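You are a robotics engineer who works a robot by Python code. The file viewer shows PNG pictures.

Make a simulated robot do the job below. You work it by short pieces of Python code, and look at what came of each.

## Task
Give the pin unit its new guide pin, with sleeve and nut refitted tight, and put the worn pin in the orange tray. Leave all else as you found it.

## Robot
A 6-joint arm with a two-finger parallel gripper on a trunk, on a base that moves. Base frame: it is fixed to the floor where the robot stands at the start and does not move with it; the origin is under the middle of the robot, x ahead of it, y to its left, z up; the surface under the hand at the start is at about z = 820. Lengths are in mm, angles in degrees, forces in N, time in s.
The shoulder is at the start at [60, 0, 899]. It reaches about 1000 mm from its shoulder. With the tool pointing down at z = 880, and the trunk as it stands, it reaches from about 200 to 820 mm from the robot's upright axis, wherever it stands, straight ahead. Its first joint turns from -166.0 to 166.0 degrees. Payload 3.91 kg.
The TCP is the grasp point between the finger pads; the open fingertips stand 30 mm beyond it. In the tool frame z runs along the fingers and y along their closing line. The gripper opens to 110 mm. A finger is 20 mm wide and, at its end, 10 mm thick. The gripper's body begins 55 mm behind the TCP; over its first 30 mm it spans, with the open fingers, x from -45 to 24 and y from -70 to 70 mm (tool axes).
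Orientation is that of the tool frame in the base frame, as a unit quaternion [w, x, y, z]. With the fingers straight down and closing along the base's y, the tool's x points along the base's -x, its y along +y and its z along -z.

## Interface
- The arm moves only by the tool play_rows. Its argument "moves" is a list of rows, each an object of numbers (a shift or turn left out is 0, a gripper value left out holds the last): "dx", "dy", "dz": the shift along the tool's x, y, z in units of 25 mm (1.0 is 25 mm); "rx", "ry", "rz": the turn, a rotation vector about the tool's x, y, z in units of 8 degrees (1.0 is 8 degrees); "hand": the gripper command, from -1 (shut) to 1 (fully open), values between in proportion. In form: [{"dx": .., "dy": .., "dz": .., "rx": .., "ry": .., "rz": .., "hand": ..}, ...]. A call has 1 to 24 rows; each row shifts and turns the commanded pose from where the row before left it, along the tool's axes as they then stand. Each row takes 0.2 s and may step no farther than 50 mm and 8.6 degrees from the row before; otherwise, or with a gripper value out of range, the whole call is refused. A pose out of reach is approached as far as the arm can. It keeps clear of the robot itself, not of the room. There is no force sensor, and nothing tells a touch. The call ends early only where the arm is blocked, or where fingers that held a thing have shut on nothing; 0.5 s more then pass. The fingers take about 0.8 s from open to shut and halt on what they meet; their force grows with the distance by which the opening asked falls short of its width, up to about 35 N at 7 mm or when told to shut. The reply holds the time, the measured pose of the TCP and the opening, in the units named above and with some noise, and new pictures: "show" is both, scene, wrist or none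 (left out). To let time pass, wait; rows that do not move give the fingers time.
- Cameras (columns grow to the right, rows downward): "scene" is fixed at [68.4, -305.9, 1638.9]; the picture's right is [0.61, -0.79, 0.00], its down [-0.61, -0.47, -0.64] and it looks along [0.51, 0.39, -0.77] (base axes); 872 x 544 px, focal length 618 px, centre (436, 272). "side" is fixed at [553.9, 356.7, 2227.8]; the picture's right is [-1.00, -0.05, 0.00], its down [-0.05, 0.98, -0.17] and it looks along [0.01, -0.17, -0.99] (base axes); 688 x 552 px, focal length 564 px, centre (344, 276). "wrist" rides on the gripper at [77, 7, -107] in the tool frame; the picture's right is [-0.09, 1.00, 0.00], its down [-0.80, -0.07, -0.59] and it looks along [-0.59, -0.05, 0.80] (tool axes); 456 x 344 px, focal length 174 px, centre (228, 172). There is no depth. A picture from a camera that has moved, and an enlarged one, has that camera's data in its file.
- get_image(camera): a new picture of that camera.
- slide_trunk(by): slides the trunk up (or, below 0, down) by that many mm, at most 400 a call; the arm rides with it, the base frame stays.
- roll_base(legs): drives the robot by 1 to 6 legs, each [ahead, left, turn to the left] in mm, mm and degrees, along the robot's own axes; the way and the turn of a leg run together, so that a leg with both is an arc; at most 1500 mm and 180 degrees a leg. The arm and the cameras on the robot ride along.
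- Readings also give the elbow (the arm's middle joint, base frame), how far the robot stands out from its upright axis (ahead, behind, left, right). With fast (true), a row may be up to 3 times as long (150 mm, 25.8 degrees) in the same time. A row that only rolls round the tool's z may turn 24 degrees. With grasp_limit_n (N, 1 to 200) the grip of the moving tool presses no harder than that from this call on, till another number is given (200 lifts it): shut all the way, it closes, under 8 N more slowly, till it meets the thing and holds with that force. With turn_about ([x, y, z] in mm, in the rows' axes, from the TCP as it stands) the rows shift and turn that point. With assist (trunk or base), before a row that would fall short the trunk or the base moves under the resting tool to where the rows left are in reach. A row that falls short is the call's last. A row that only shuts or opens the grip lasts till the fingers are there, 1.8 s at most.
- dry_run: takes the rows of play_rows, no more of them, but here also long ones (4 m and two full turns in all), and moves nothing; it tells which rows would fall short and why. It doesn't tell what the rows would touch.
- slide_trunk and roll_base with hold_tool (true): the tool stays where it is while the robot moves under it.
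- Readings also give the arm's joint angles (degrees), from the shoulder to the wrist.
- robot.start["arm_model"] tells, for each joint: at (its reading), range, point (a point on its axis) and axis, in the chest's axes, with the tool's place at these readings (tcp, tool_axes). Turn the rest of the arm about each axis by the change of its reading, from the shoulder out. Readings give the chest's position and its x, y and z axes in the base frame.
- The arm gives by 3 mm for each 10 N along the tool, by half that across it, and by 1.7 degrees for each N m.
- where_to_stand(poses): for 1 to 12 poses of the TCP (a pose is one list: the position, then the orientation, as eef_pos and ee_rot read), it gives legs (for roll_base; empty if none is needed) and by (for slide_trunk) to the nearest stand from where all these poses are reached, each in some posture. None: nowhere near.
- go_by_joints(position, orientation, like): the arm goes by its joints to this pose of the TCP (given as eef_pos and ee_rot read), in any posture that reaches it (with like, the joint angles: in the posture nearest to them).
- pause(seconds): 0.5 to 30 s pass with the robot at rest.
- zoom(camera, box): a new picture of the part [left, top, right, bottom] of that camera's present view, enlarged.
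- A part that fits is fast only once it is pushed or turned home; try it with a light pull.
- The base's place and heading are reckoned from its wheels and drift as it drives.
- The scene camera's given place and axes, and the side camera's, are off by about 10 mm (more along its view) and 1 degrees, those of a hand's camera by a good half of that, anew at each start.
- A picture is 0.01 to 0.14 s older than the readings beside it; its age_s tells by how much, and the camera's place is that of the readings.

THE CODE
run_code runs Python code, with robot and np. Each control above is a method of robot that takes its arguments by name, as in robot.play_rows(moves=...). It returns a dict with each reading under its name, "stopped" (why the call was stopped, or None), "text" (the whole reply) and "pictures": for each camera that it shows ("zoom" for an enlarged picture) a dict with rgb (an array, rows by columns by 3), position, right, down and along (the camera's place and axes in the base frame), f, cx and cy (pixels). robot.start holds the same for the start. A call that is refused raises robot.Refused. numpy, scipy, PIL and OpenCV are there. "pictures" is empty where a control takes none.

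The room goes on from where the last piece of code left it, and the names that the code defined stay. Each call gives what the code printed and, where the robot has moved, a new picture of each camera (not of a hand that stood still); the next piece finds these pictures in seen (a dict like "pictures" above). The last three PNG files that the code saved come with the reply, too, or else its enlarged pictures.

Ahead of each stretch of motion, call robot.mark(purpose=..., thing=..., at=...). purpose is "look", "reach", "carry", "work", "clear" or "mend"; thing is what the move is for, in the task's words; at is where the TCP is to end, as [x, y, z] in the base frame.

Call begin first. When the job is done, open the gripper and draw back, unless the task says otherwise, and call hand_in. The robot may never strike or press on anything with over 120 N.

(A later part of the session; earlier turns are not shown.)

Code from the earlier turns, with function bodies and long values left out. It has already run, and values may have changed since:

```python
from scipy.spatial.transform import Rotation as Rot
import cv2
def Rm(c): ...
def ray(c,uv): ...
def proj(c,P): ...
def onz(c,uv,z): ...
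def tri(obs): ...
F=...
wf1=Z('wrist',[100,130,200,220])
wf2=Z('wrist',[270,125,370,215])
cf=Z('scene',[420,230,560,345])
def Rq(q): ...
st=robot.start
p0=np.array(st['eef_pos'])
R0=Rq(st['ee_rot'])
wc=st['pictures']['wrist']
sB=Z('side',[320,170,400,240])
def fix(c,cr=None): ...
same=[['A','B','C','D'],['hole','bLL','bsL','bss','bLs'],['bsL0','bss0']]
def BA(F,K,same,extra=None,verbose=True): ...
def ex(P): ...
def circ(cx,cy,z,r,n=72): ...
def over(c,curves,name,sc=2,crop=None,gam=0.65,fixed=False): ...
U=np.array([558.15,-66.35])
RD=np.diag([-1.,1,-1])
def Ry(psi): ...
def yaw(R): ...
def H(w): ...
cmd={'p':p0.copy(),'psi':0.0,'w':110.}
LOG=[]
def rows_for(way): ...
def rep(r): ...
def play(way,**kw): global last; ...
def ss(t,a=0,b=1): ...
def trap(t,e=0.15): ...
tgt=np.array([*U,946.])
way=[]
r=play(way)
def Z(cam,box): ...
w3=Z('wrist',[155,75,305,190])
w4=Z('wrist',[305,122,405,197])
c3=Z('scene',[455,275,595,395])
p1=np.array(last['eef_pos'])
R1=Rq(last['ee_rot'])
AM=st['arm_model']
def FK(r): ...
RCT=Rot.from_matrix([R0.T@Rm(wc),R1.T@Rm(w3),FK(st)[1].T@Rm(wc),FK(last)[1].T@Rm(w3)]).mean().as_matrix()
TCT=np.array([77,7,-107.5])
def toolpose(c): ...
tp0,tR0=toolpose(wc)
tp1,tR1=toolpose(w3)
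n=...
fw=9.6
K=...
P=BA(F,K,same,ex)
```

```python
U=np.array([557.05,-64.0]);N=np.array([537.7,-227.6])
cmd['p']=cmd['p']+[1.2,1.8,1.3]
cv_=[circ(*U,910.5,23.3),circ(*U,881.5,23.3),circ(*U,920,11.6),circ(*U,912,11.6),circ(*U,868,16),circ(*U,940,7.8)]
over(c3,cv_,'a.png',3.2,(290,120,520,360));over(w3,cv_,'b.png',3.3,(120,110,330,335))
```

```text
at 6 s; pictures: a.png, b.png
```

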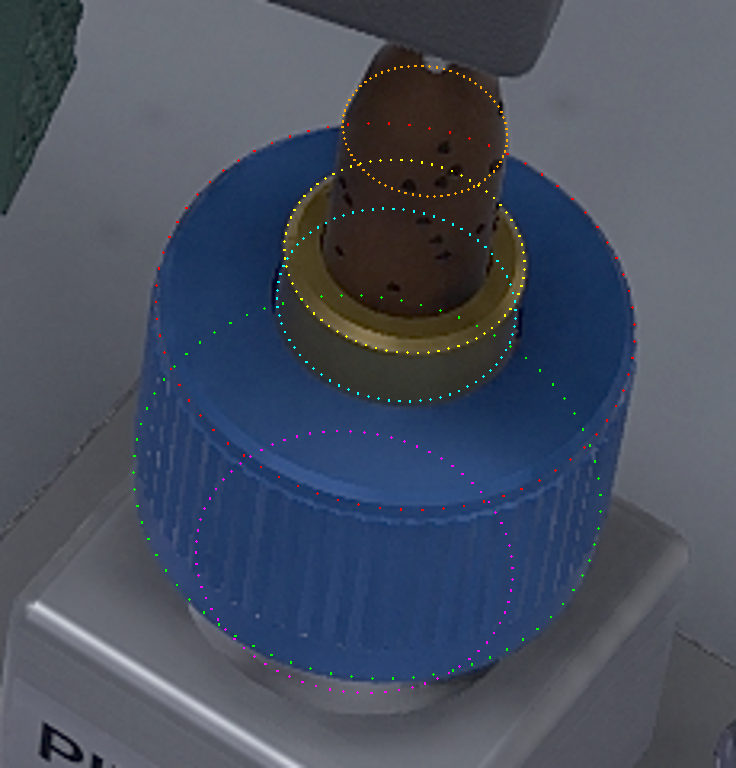

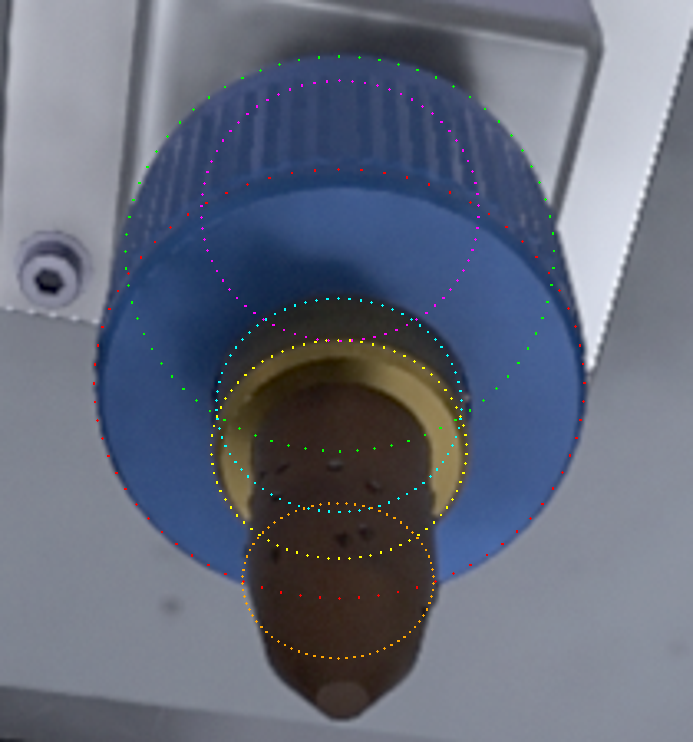

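```python
def line(tgt,psi=None,n=None,w=None,frm=None,step=18):
    p,a=(cmd['p'],cmd['psi']) if frm is None else (np.array(frm[0],float),frm[1])
    tgt=np.array(tgt,float);psi=a if psi is None else psi
    if n is None: n=int(max(2,np.ceil(np.linalg.norm(tgt-p)/step)+1,np.ceil(abs(psi-a)*1.5/8.4)))
    return [(p+(tgt-p)*ss(i/n),a+(psi-a)*ss(i/n),w) for i in range(1,n+1)]
def grip(w,**kw): return play([(cmd['p'].copy(),cmd['psi'],w)],**kw)
def tool():
    c=robot.get_image(camera='wrist')['pictures']['wrist'];p,R=toolpose(c);print('  tool',p,'d',p-cmd['p'],'yaw %.2f'%yaw(R),'tilt',np.degrees(R[:2,2]));return p,R
play(line([*U,914.5],n=5));tool()
grip(0);tool()
WB=[155,95,305,215];CB=[470,285,570,385]
wn0=Z('wrist',WB);cn0=Z('scene',CB)
```

```text
t 7.0 pos [556.3, -64.6, 913.9] cmd [557.05 -64.   914.5 ] yaw -164.7/-165.0 tilt [-0.14  0.21] w 76.1 j [0.1, 30.6, 0.0, 80.1, 0.3, 69.3, 164.5]  
  tool [558.26 -64.29 915.41] d [ 1.21 -0.29  0.91] yaw -164.69 tilt [-0.12  0.21]
t 8.2 pos [554.4, -65.9, 915.0] cmd [557.05 -64.   914.5 ] yaw -165.1/-165.0 tilt [-0.01  0.11] w 46.1 j [0.0, 30.5, 0.0, 80.3, 0.0, 69.1, 165.1]  
  tool [557.32 -64.26 915.51] d [ 0.27 -0.26  1.01] yaw -165.01 tilt [ 0.   -0.05]
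at 8 s; pictures: scene, wrist, side, 030_zoom.png, 031_zoom.png
```

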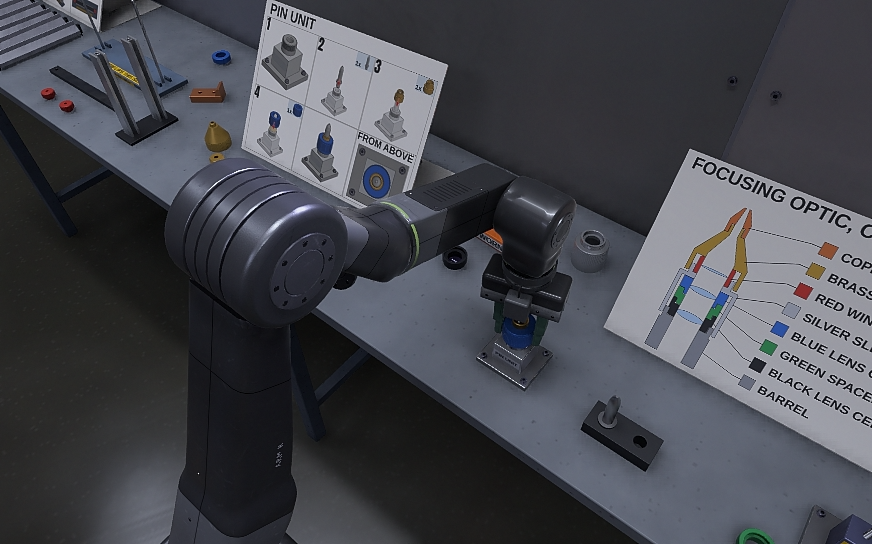

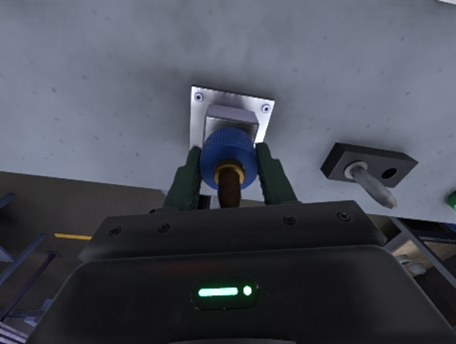

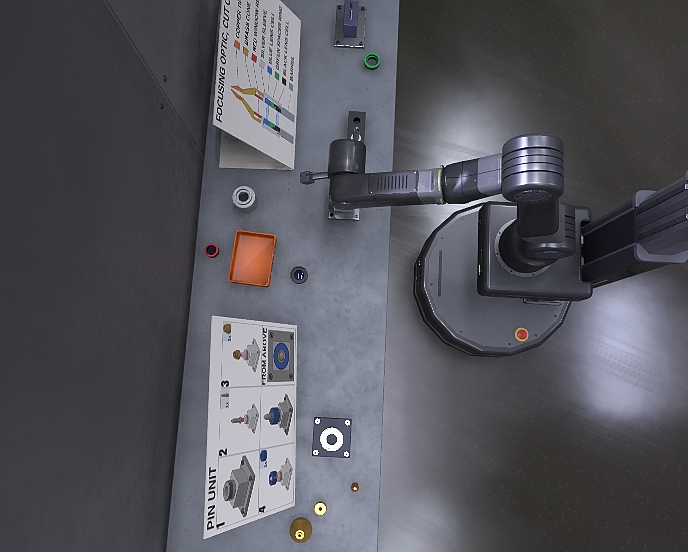

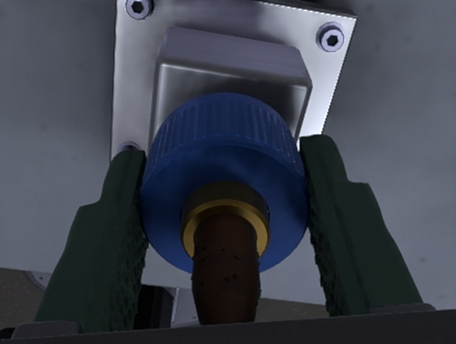

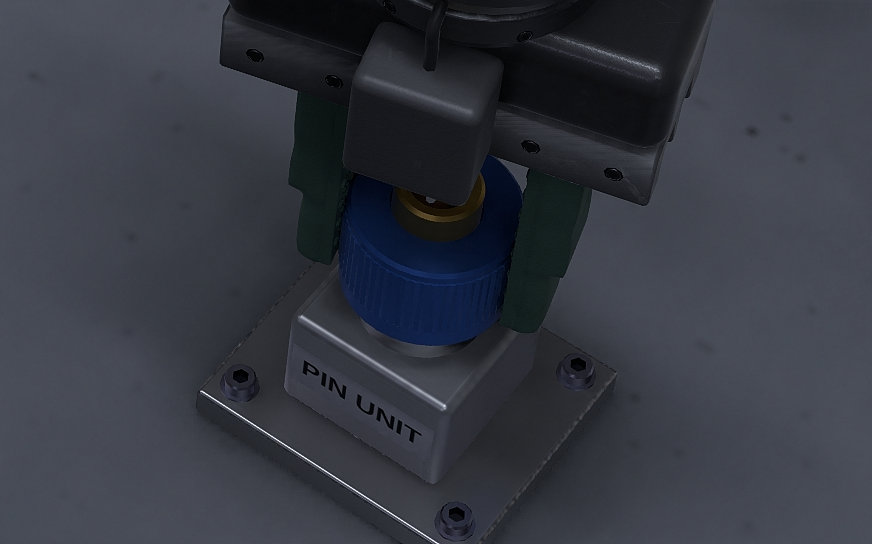

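```python
robot.mark(purpose='work',thing='nut',at=[557.05,-64,917])
def turn(dpsi,dz,rate=8.4,**kw):
    n=int(np.ceil(abs(dpsi)/rate));p=cmd['p'].copy();a=cmd['psi']
    return play([(p+[0,0,dz*i/n],a+dpsi*i/n,None) for i in range(1,n+1)],**kw)
try:
    turn(180,1.5,rate=15)
except robot.Refused as e:
    print(e);turn(180,1.5)
tool()
wn1=Z('wrist',WB);cn1=Z('scene',CB)
```

```text
t 11.1 pos [557.5, -64.1, 916.3] cmd [557.05 -64.   916.  ] yaw 15.1/15.0 tilt [0.11 0.02] w 46.1 j [0.0, 30.5, 0.0, 80.1, 0.0, 69.2, -15.1]  
  tool [557.6  -65.13 916.42] d [ 0.55 -1.13  0.42] yaw 15.10 tilt [ 0.02 -0.02]
at 11 s; pictures: scene, wrist, side, 035_zoom.png, 036_zoom.png
```

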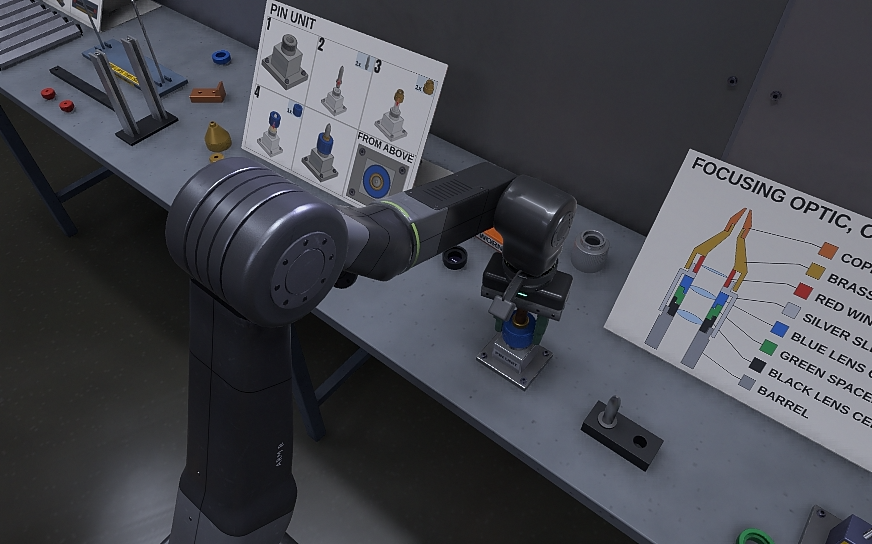

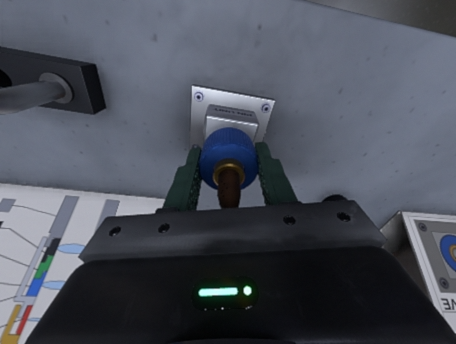

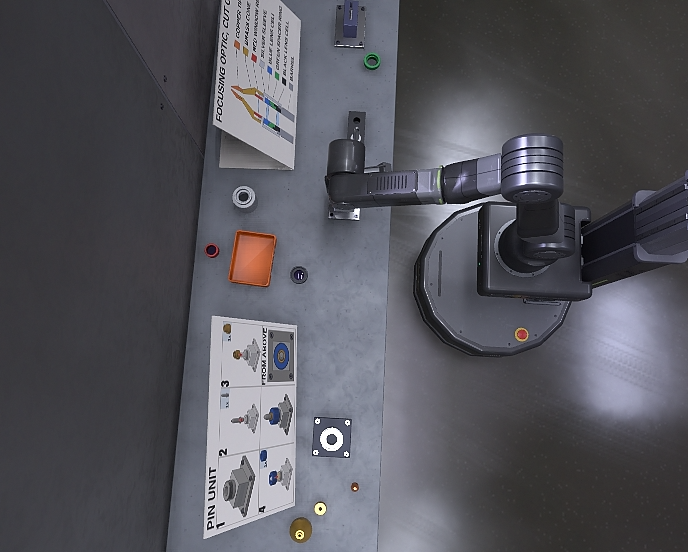

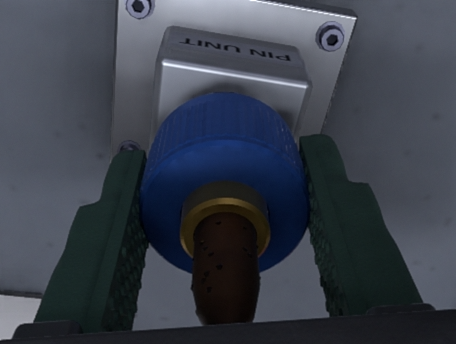

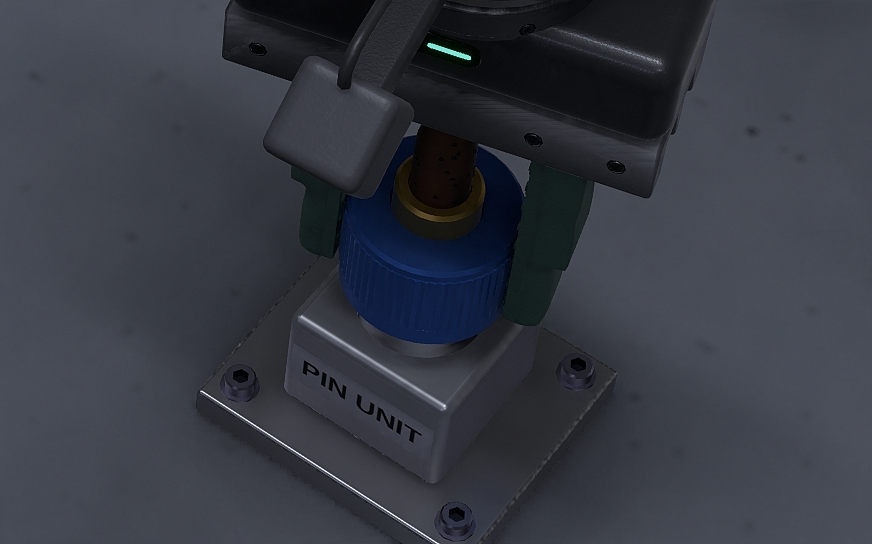

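```python
def nutz(c,zlo=875,zhi=900):
    a=c['rgb'].astype(float);b=(a[...,2]-a[...,0]).astype(np.float32);cc=fix(c)
    v=cc['position'][:2]-U;t0=np.arctan2(v[1],v[0]);t=t0+np.linspace(-.4,.4,60)
    zs=np.arange(zlo,zhi,.05);pr=[]
    for z in zs:
        uv=proj(cc,np.c_[U[0]+23.3*np.cos(t),U[1]+23.3*np.sin(t),np.full(len(t),z)]).astype(np.float32)
        pr.append(cv2.remap(b,uv[None,:,0]-.5,uv[None,:,1]-.5,cv2.INTER_LINEAR).mean())
    from scipy.ndimage import gaussian_filter1d as gf
    g=gf(np.array(pr),8,order=1);return round(float(zs[np.argmax(g)]),2)
print(nutz(cn0),nutz(cn1))
turn(150,1.7,rate=15);tool()
wn2=Z('wrist',WB);cn2=Z('scene',CB);print(nutz(cn2))
```

```text
880.75 881.45
t 13.6 pos [555.0, -64.2, 916.0] cmd [557.05 -64.   917.7 ] yaw 164.8/165.0 tilt [-0.11  0.02] w 46.1 j [0.0, 30.3, 0.0, 80.2, 0.0, 69.4, -164.8]  
  tool [555.98 -64.48 916.89] d [-1.07 -0.48 -0.81] yaw 164.83 tilt [-0.13  0.07]
882.1
at 14 s; pictures: scene, wrist, side, 040_zoom.png, 041_zoom.png
```

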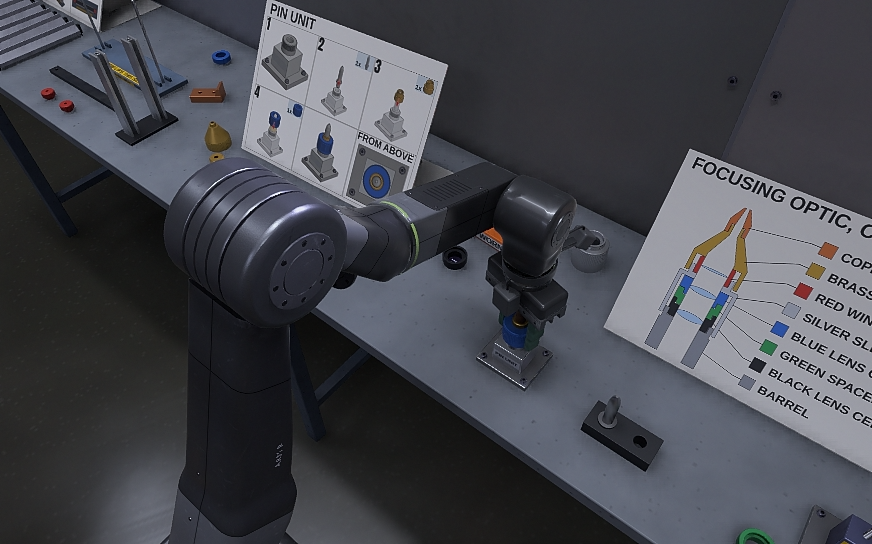

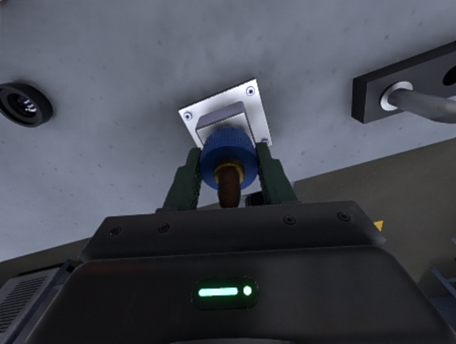

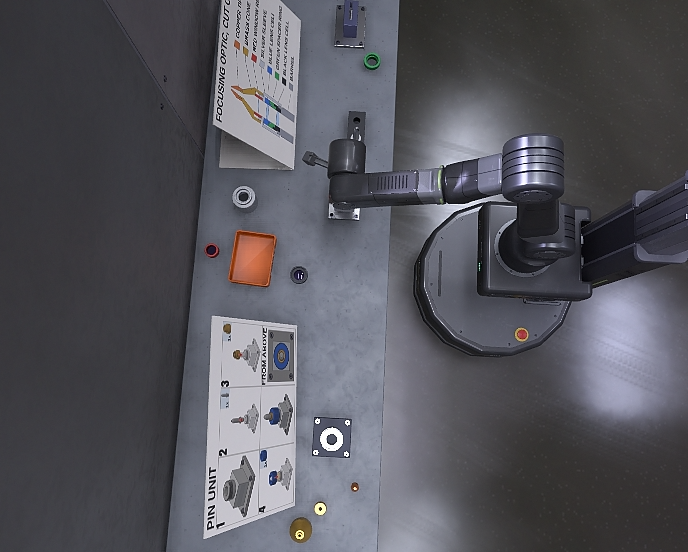

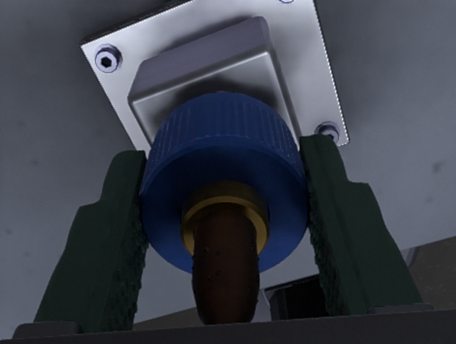

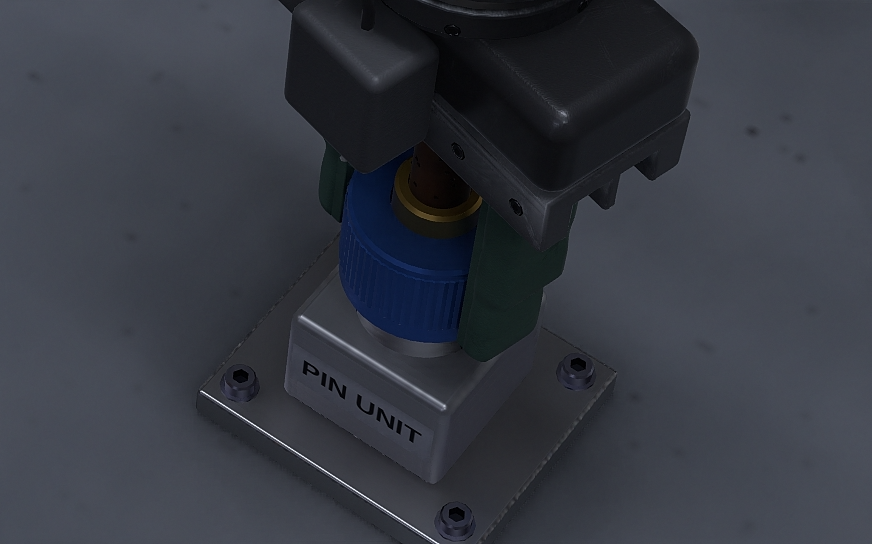

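```python
grip(64);turn(-330,-1.8,rate=22);grip(0);pa,_=tool();print(nutz(Z('scene',CB)))
turn(165,2.4,rate=15);pb,_=tool()
wn3=Z('wrist',WB);cn3=Z('scene',CB);print(nutz(cn3),pb[2]-pa[2])
```

```text
t 14.4 pos [554.6, -66.8, 917.2] cmd [557.05 -64.   917.7 ] yaw 164.9/165.0 tilt [-0.11  0.02] w 64.0 j [0.1, 30.4, 0.0, 80.1, 0.0, 69.6, -165.0]  
t 18.0 pos [555.1, -65.5, 916.3] cmd [557.05 -64.   915.9 ] yaw -164.8/-165.0 tilt [-0.14  0.21] w 64.0 j [0.0, 30.5, 0.0, 80.1, 0.1, 69.5, 164.8]  
t 19.0 pos [555.2, -65.9, 915.8] cmd [557.05 -64.   915.9 ] yaw -165.1/-165.0 tilt [-0.08 -0.24] w 46.9 j [-0.1, 30.5, 0.0, 80.2, -0.2, 69.3, 165.3]  
  tool [556.45 -64.57 915.74] d [-0.6  -0.57 -0.16] yaw -165.11 tilt [-0.07 -0.19]
882.1
t 21.6 pos [556.9, -65.3, 916.5] cmd [557.05 -64.   918.3 ] yaw 0.0/0.0 tilt [0.23 0.  ] w 46.9 j [0.0, 30.3, 0.0, 80.3, 0.1, 69.1, 0.0]  
  tool [557.95 -65.16 915.47] d [ 0.9  -1.16 -2.83] yaw -0.13 tilt [0.14 0.12]
882.8 -0.2690005623059051
at 22 s; pictures: scene, wrist, side, 047_zoom.png, 050_zoom.png, 051_zoom.png
```

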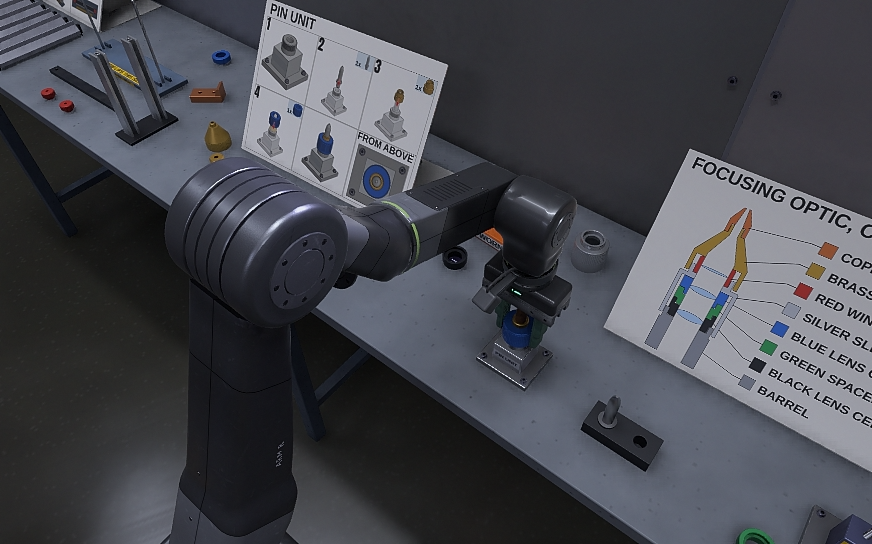

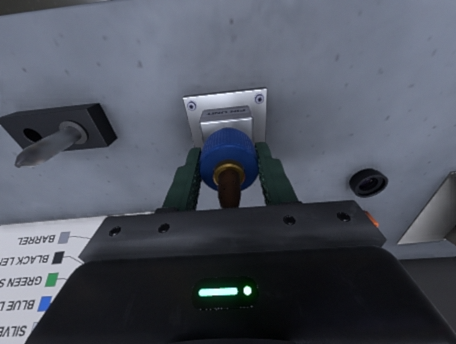

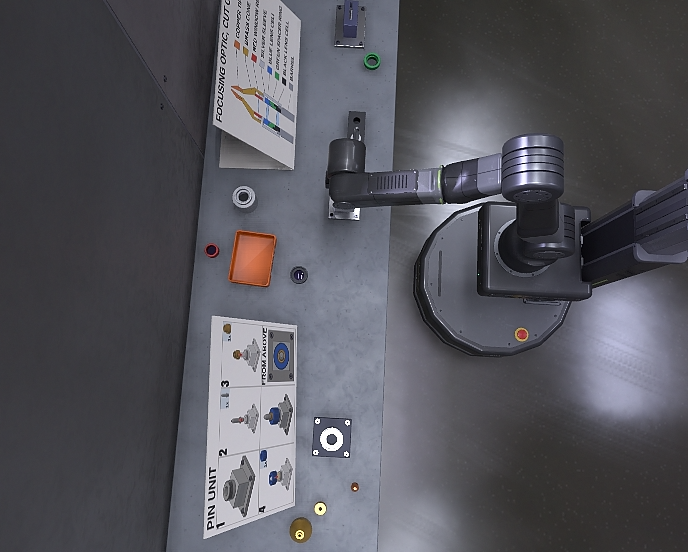

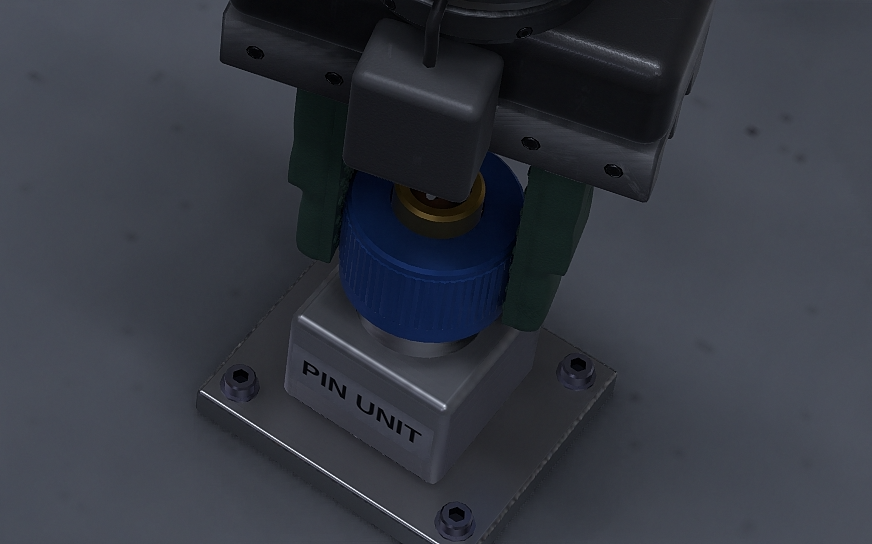

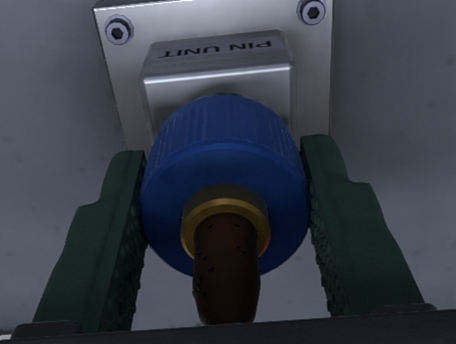

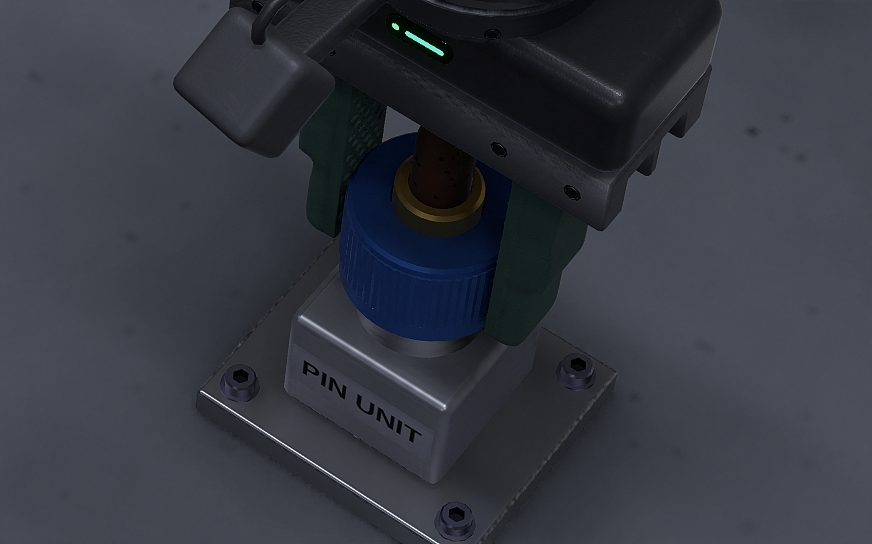

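```python
turn(165,0.9,rate=15);pb,_=tool()
wn4=Z('wrist',WB);cn4=Z('scene',CB);print(nutz(cn4))
```

```text
t 24.2 pos [555.1, -64.5, 917.9] cmd [557.05 -64.   919.2 ] yaw 164.9/165.0 tilt [-0.24 -0.08] w 46.9 j [-0.1, 30.4, 0.0, 80.1, -0.1, 69.6, -164.8]  
  tool [556.79 -64.43 917.56] d [-0.26 -0.43 -1.64] yaw 164.78 tilt [-0.18 -0.16]
883.5
at 24 s; pictures: scene, wrist, side, 055_zoom.png, 056_zoom.png
```

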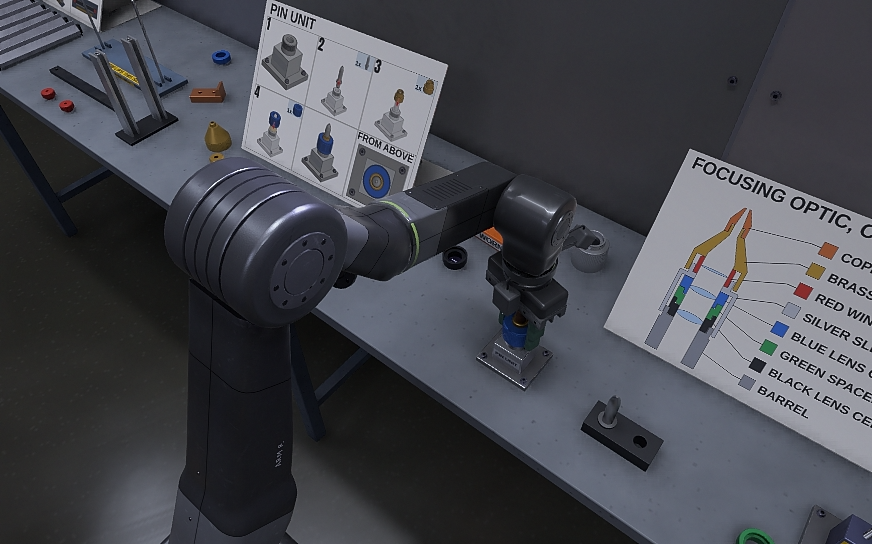

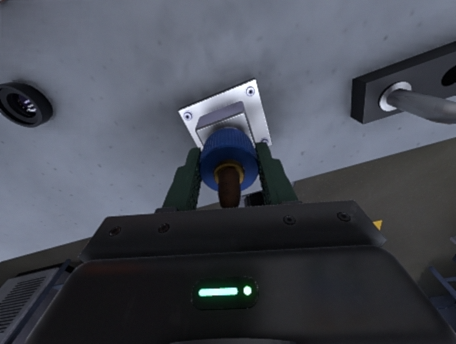

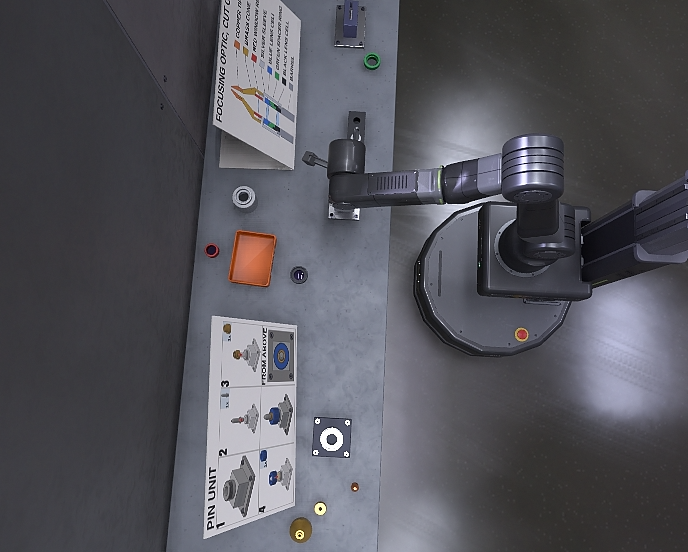

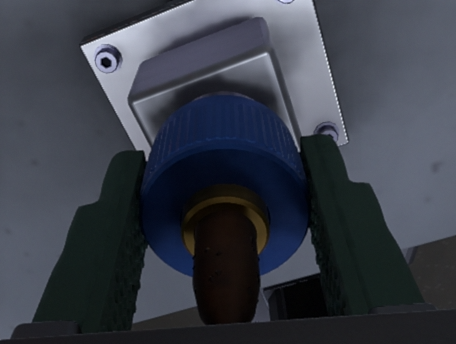

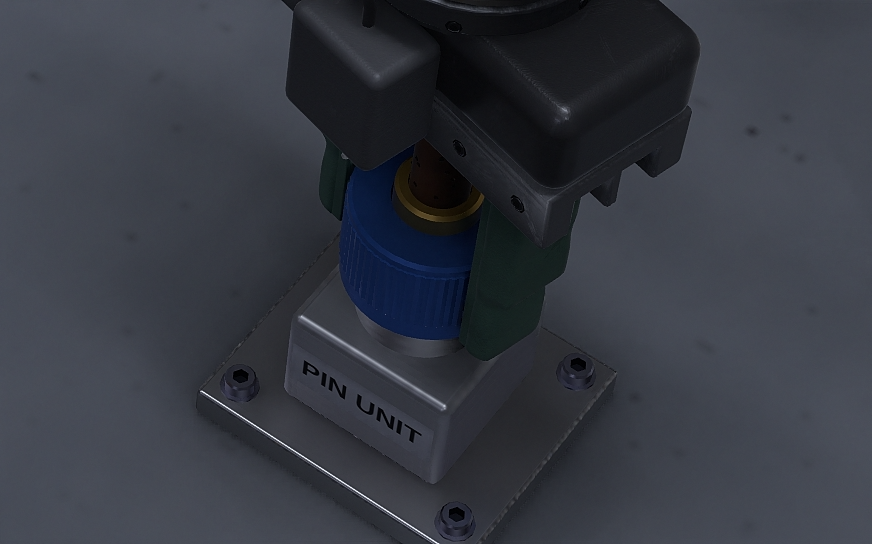

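```python
grip(64);turn(-330,-1.6,rate=22);grip(0);z0=nutz(Z('scene',CB));print(z0)
turn(165,2.5,rate=15);tool()
wn5=Z('wrist',WB);cn5=Z('scene',CB);z1=nutz(cn5);print(z1)
if z1-z0<1.2:
    turn(165,0.9,rate=15);tool()
    wn5=Z('wrist',WB);cn5=Z('scene',CB);z1=nutz(cn5);print(z1)
```

```text
t 25.0 pos [555.4, -64.5, 919.1] cmd [557.05 -64.   919.2 ] yaw 164.9/165.0 tilt [-0.24 -0.08] w 63.6 j [-0.1, 30.3, 0.0, 79.9, -0.1, 70.0, -164.8]  
t 28.9 pos [555.7, -65.6, 918.3] cmd [557.05 -64.   917.6 ] yaw -165.1/-165.0 tilt [ 0.01 -0.11] w 63.6 j [-0.1, 30.4, 0.0, 79.9, -0.1, 69.7, 165.1]  
t 30.2 pos [555.2, -66.1, 918.6] cmd [557.05 -64.   917.6 ] yaw -165.1/-165.0 tilt [-0.1  -0.13] w 46.8 j [0.0, 30.4, 0.0, 79.9, -0.1, 69.8, 165.1]  
883.5
t 32.8 pos [556.3, -65.0, 918.1] cmd [557.05 -64.   920.1 ] yaw 0.1/0.0 tilt [0.23 0.  ] w 46.8 j [0.0, 30.1, 0.0, 80.1, 0.0, 69.4, -0.1]  
  tool [556.87 -64.34 919.38] d [-0.18 -0.34 -0.72] yaw 0.11 tilt [0.3  0.12]
884.2
t 35.4 pos [555.2, -65.0, 920.8] cmd [557.05 -64.   921.  ] yaw 164.8/165.0 tilt [-0.36 -0.07] w 46.8 j [-0.1, 30.2, 0.0, 79.9, 0.0, 70.0, -164.8]  
  tool [556.47 -64.94 919.59] d [-0.58 -0.94 -1.41] yaw 164.78 tilt [-0.25 -0.06]
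884.85
at 35 s; pictures: scene, wrist, side, 065_zoom.png, 068_zoom.png, 069_zoom.png
```

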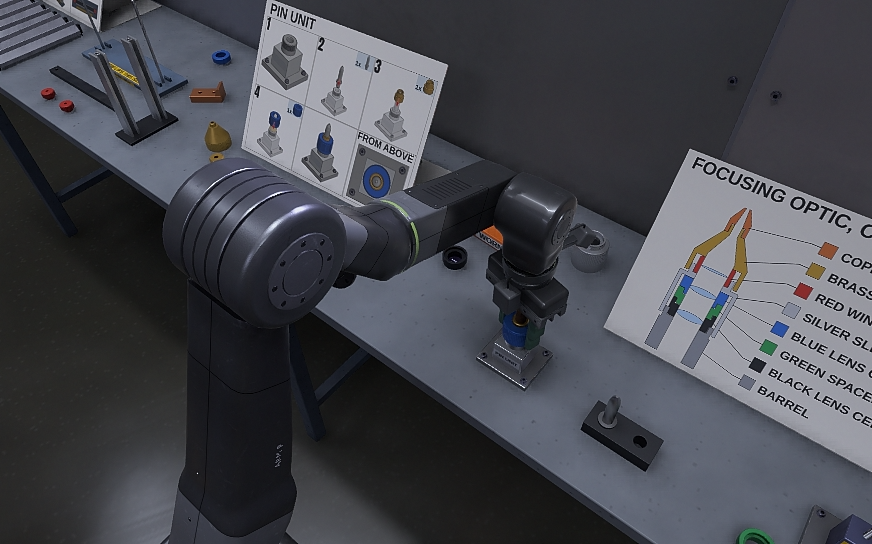

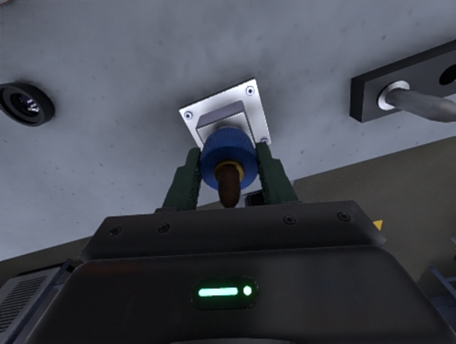

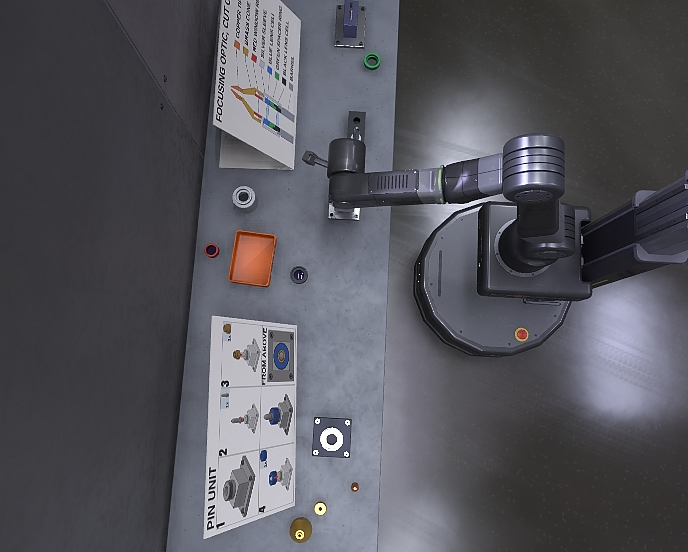

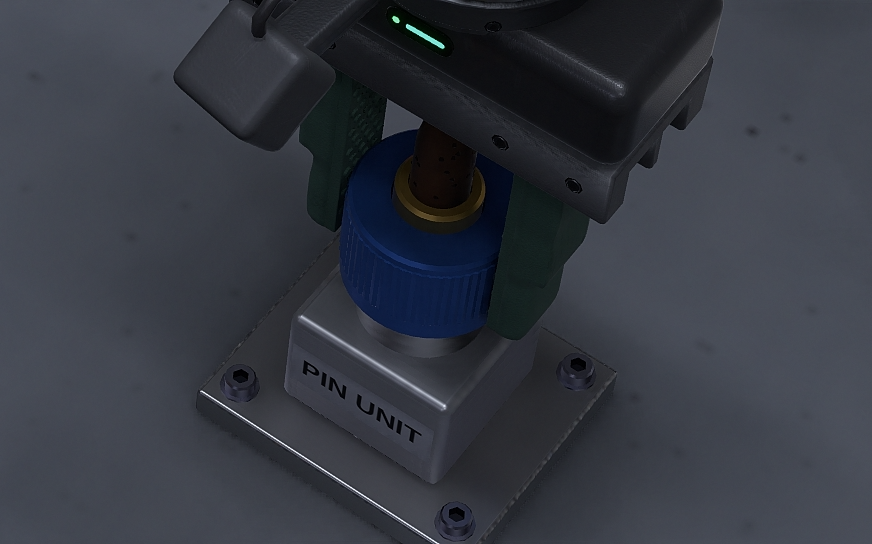

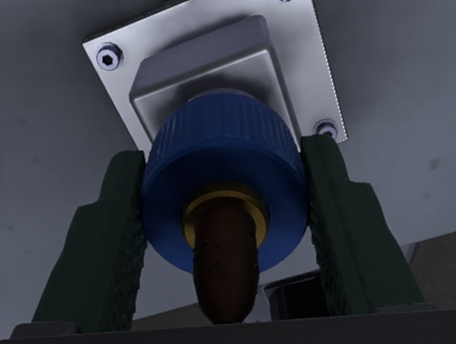

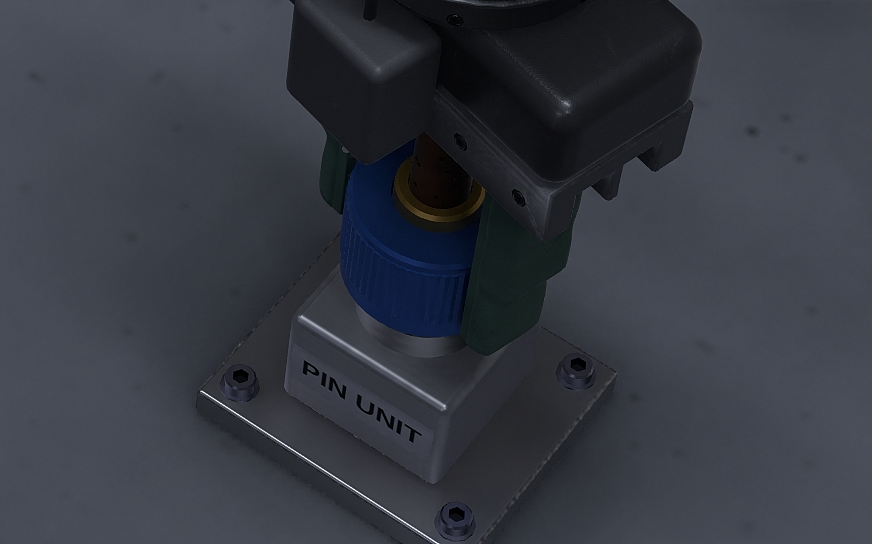

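```python
TOT=990
def stroke():
    global TOT,wn5,cn5
    grip(64);turn(-330,-2.4,rate=22);grip(0);z0=nutz(Z('scene',CB));print(z0,cmd['p'][2]-z0)
    turn(165,2.7,rate=15);TOT+=165
    cn5=Z('scene',CB);z1=nutz(cn5);print(TOT,z1,880.75+TOT/240)
    if z1-z0<1.2:
        turn(165,0.9,rate=15);TOT+=165
        cn5=Z('scene',CB);z1=nutz(cn5);print(TOT,z1,880.75+TOT/240)
    wn5=Z('wrist',WB)
stroke()
```

```text
t 36.4 pos [556.2, -65.0, 921.3] cmd [557.05 -64.   921.  ] yaw 164.8/165.0 tilt [-0.36 -0.07] w 63.9 j [-0.1, 30.2, 0.0, 79.6, 0.0, 70.4, -164.8]  
t 39.8 pos [554.9, -64.1, 917.5] cmd [557.05 -64.   918.6 ] yaw -164.9/-165.0 tilt [-0.2  -0.26] w 63.9 j [-0.2, 30.3, 0.0, 80.1, -0.2, 69.7, 165.2]  
t 41.0 pos [555.3, -65.4, 917.6] cmd [557.05 -64.   918.6 ] yaw -165.1/-165.0 tilt [-0.11 -0.01] w 46.9 j [0.0, 30.4, 0.0, 80.0, 0.0, 69.7, 165.0]  
884.85 33.75
t 43.7 pos [556.2, -65.1, 921.1] cmd [557.05 -64.   921.3 ] yaw -0.2/0.0 tilt [ 0.11 -0.  ] w 46.9 j [0.0, 30.1, 0.0, 79.8, 0.0, 69.8, 0.2]  
1155 887.0 885.5625
at 44 s; pictures: scene, wrist, side, 074_zoom.png, 076_zoom.png, 077_zoom.png
```

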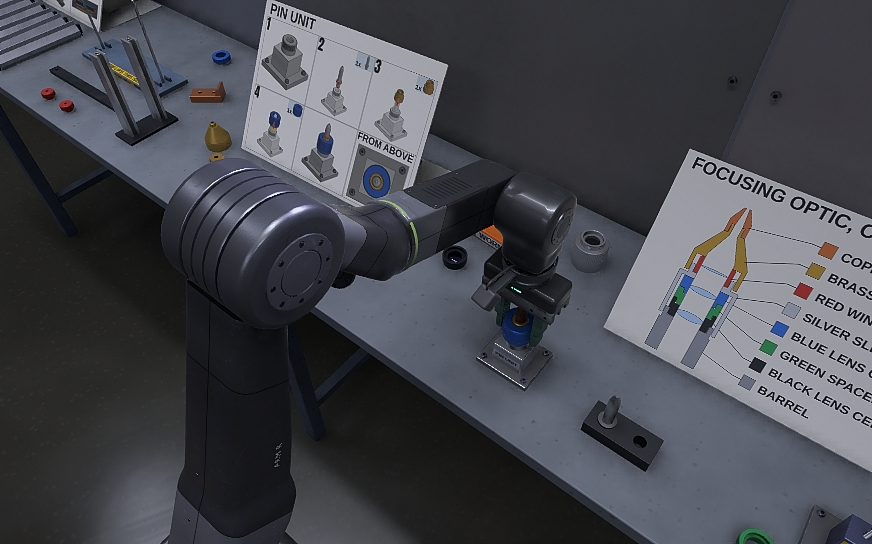

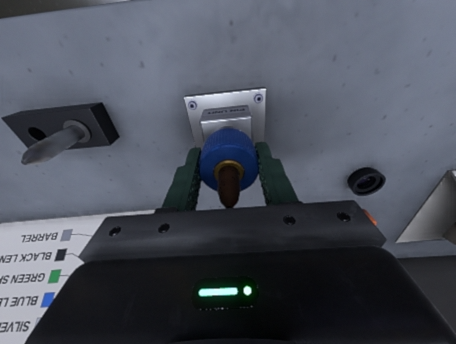

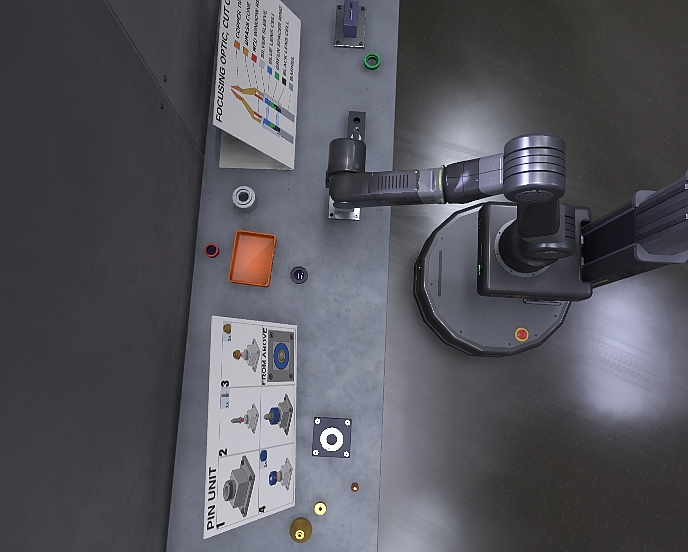

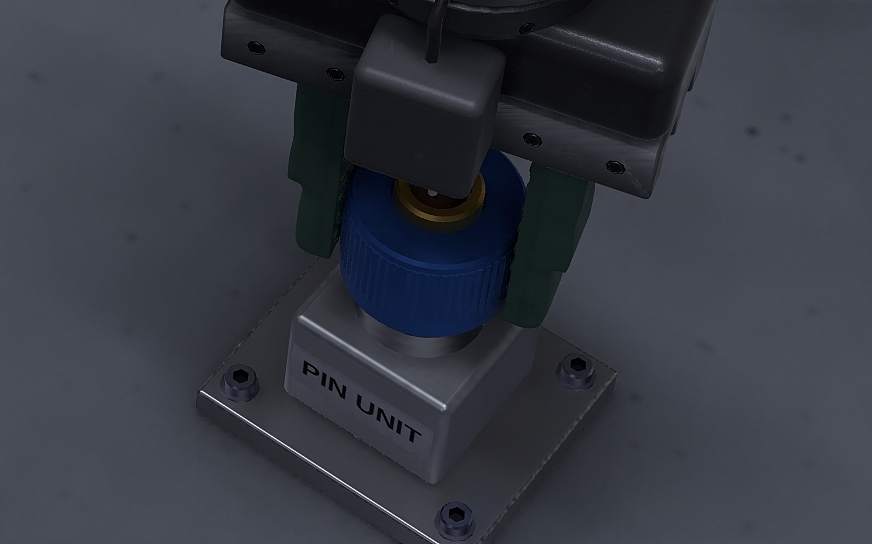

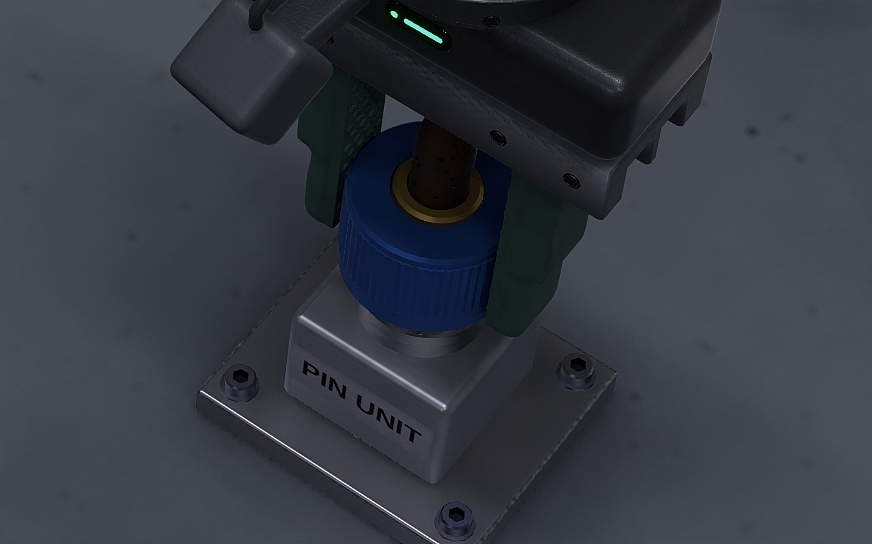

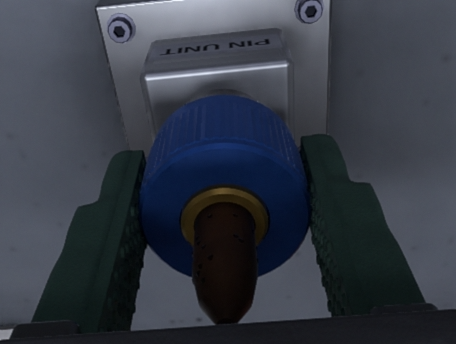

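```python
NP=np.array([590.,50.]);SP=np.array([520.,50.])
robot.mark(purpose='carry',thing='nut',at=[*NP,853.5])
UC=U+[0.45,-0.35]
play([(np.array([*UC,z]),0.,None) for z in (923,927,934,945,960,976,990,998,1000)]);tool()
wn6=Z('wrist',WB);cn6=Z('scene',[465,255,585,385])
```

```text
t 45.8 pos [557.0, -65.1, 999.8] cmd [ 557.5   -64.35 1000.  ] yaw -0.1/0.0 tilt [ 0.11 -0.  ] w 46.9 j [0.0, 26.3, 0.0, 72.0, 0.0, 81.5, 0.1]  
  tool [557.27 -65.67 999.35] d [-0.23 -1.32 -0.65] yaw -0.12 tilt [0.04 0.05]
at 46 s; pictures: scene, wrist, side, 081_zoom.png, 082_zoom.png
```

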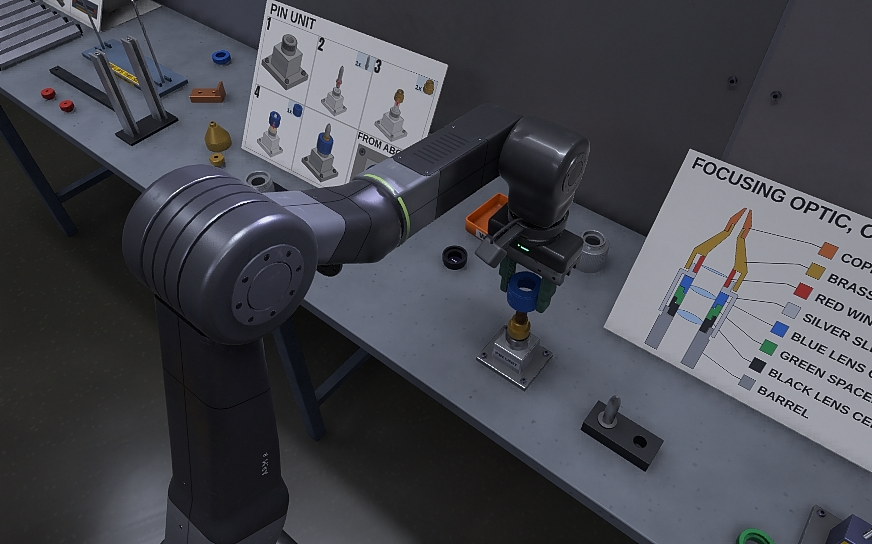

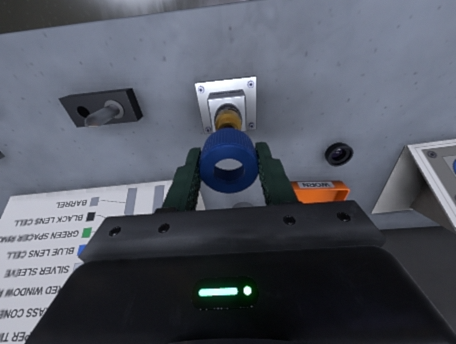

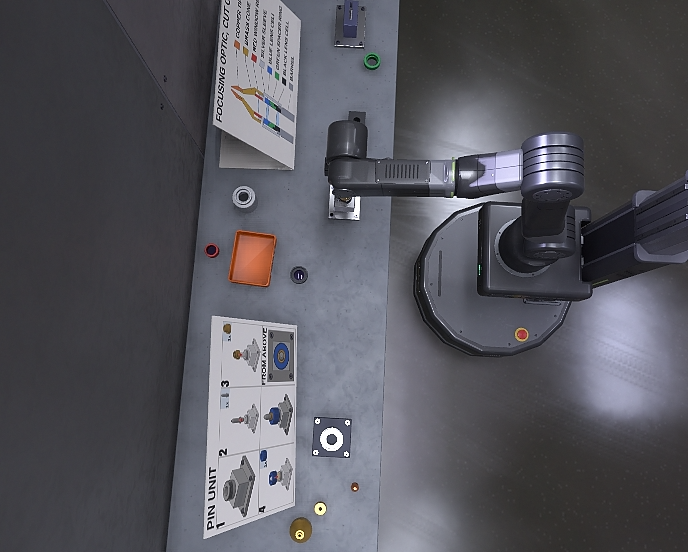

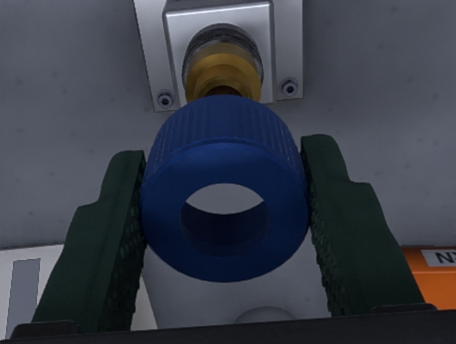

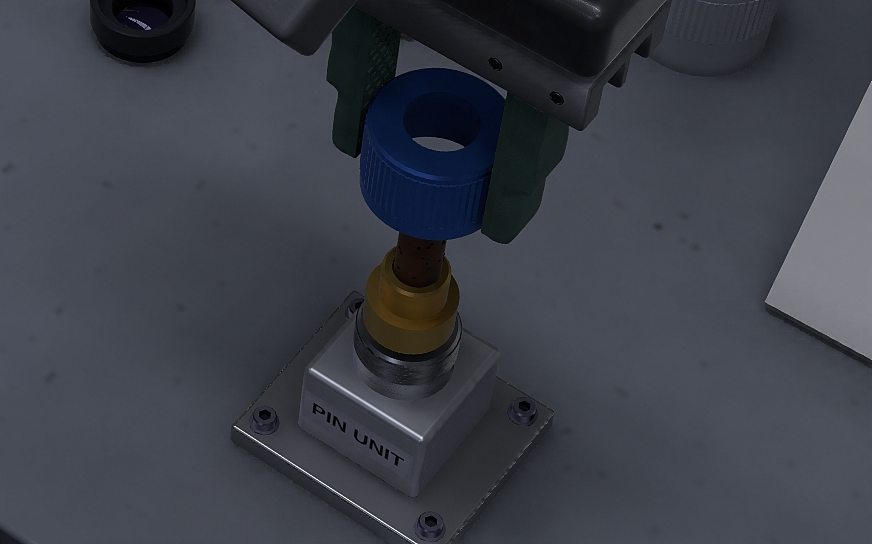

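```python
def path(pts,rad,psi=None,pr=(0,1),w=None,wat=0.,vmax=36,acc=9,v0=5,v1=3):
    pts=[cmd['p'].copy()]+[np.array(p,float) for p in pts];D=[pts[0]]
    if np.isscalar(rad): rad=[rad]*(len(pts)-2)
    for i in range(1,len(pts)-1):
        a,b,c=pts[i-1:i+2];ri,ro=(rad[i-1],)*2 if np.isscalar(rad[i-1]) else rad[i-1]
        s=b+(a-b)/np.linalg.norm(a-b)*ri;e=b+(c-b)/np.linalg.norm(c-b)*ro
        D+=[(1-t)**2*s+2*t*(1-t)*b+t*t*e for t in np.linspace(0,1,30)]
    D.append(pts[-1]);D=np.array(D);S=np.r_[0,np.cumsum(np.linalg.norm(np.diff(D,axis=0),axis=1))];L=S[-1]
    s=np.linspace(0,L,2000);v=np.minimum(vmax,np.minimum(np.sqrt(v0**2+2*acc*s),np.minimum(np.sqrt(v1**2+2*acc*(L-s)),v1+.6*(L-s))))
    T=np.r_[0,np.cumsum(np.diff(s)/v[1:])];n=int(np.ceil(T[-1]));a0=cmd['psi'];psi=a0 if psi is None else psi
    n=max(n,int(np.ceil(abs(psi-a0)/.88/8.5/(pr[1]-pr[0]))))
    way=[]
    for i in range(1,n+1):
        si=np.interp(T[-1]*i/n,T,s);q=np.array([np.interp(si,S,D[:,k]) for k in range(3)])
        way.append((q,a0+(psi-a0)*trap((i/n-pr[0])/(pr[1]-pr[0]),.12),w if (w is not None and i/n>=wat) else None))
    return way
way=path([[*NP,1000],[*NP,853.5]],[(70,80)])
print(np.array([q for q,_,_ in way]))
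play(way);tool()
wn7=Z('wrist',WB);cn7=Z('scene',[405,245,515,345])
cv_=[circ(*U,888,16),circ(*U,903,16),circ(*U,920,11.6),circ(*U,904,11.6),circ(*U,886,18),circ(*U,866,18)]
over(cn6,cv_,'a.png',4,(330,220,500,410));over(cn7,[circ(*NP,820,23.3),circ(*NP,850,23.3)],'b.png',1.5);over(wn7,[],'c.png',1)
```

```text
[[ 560.04  -55.41 1000.  ]
 [ 564.94  -38.19 1000.  ]
 [ 572.18  -12.69  999.9 ]
 [ 581.15   18.86  991.78]
 [ 587.61   41.58  966.52]
 [ 589.87   49.53  932.51]
 [ 590.     50.    899.99]
 [ 590.     50.    877.28]
 [ 590.     50.    864.53]
 [ 590.     50.    857.44]
 [ 590.     50.    853.5 ]]
t 48.4 pos [588.8, 49.5, 852.1] cmd [590.   50.  853.5] yaw -0.1/0.0 tilt [ 0.11 -0.  ] w 46.9 j [-12.4, 38.4, 0.0, 78.8, 0.0, 62.6, 12.5]  
  tool [590.39  50.63 853.69] d [0.39 0.63 0.19] yaw -0.18 tilt [ 0.06 -0.07]
at 48 s; pictures: scene, wrist, side, a.png, b.png, c.png
```

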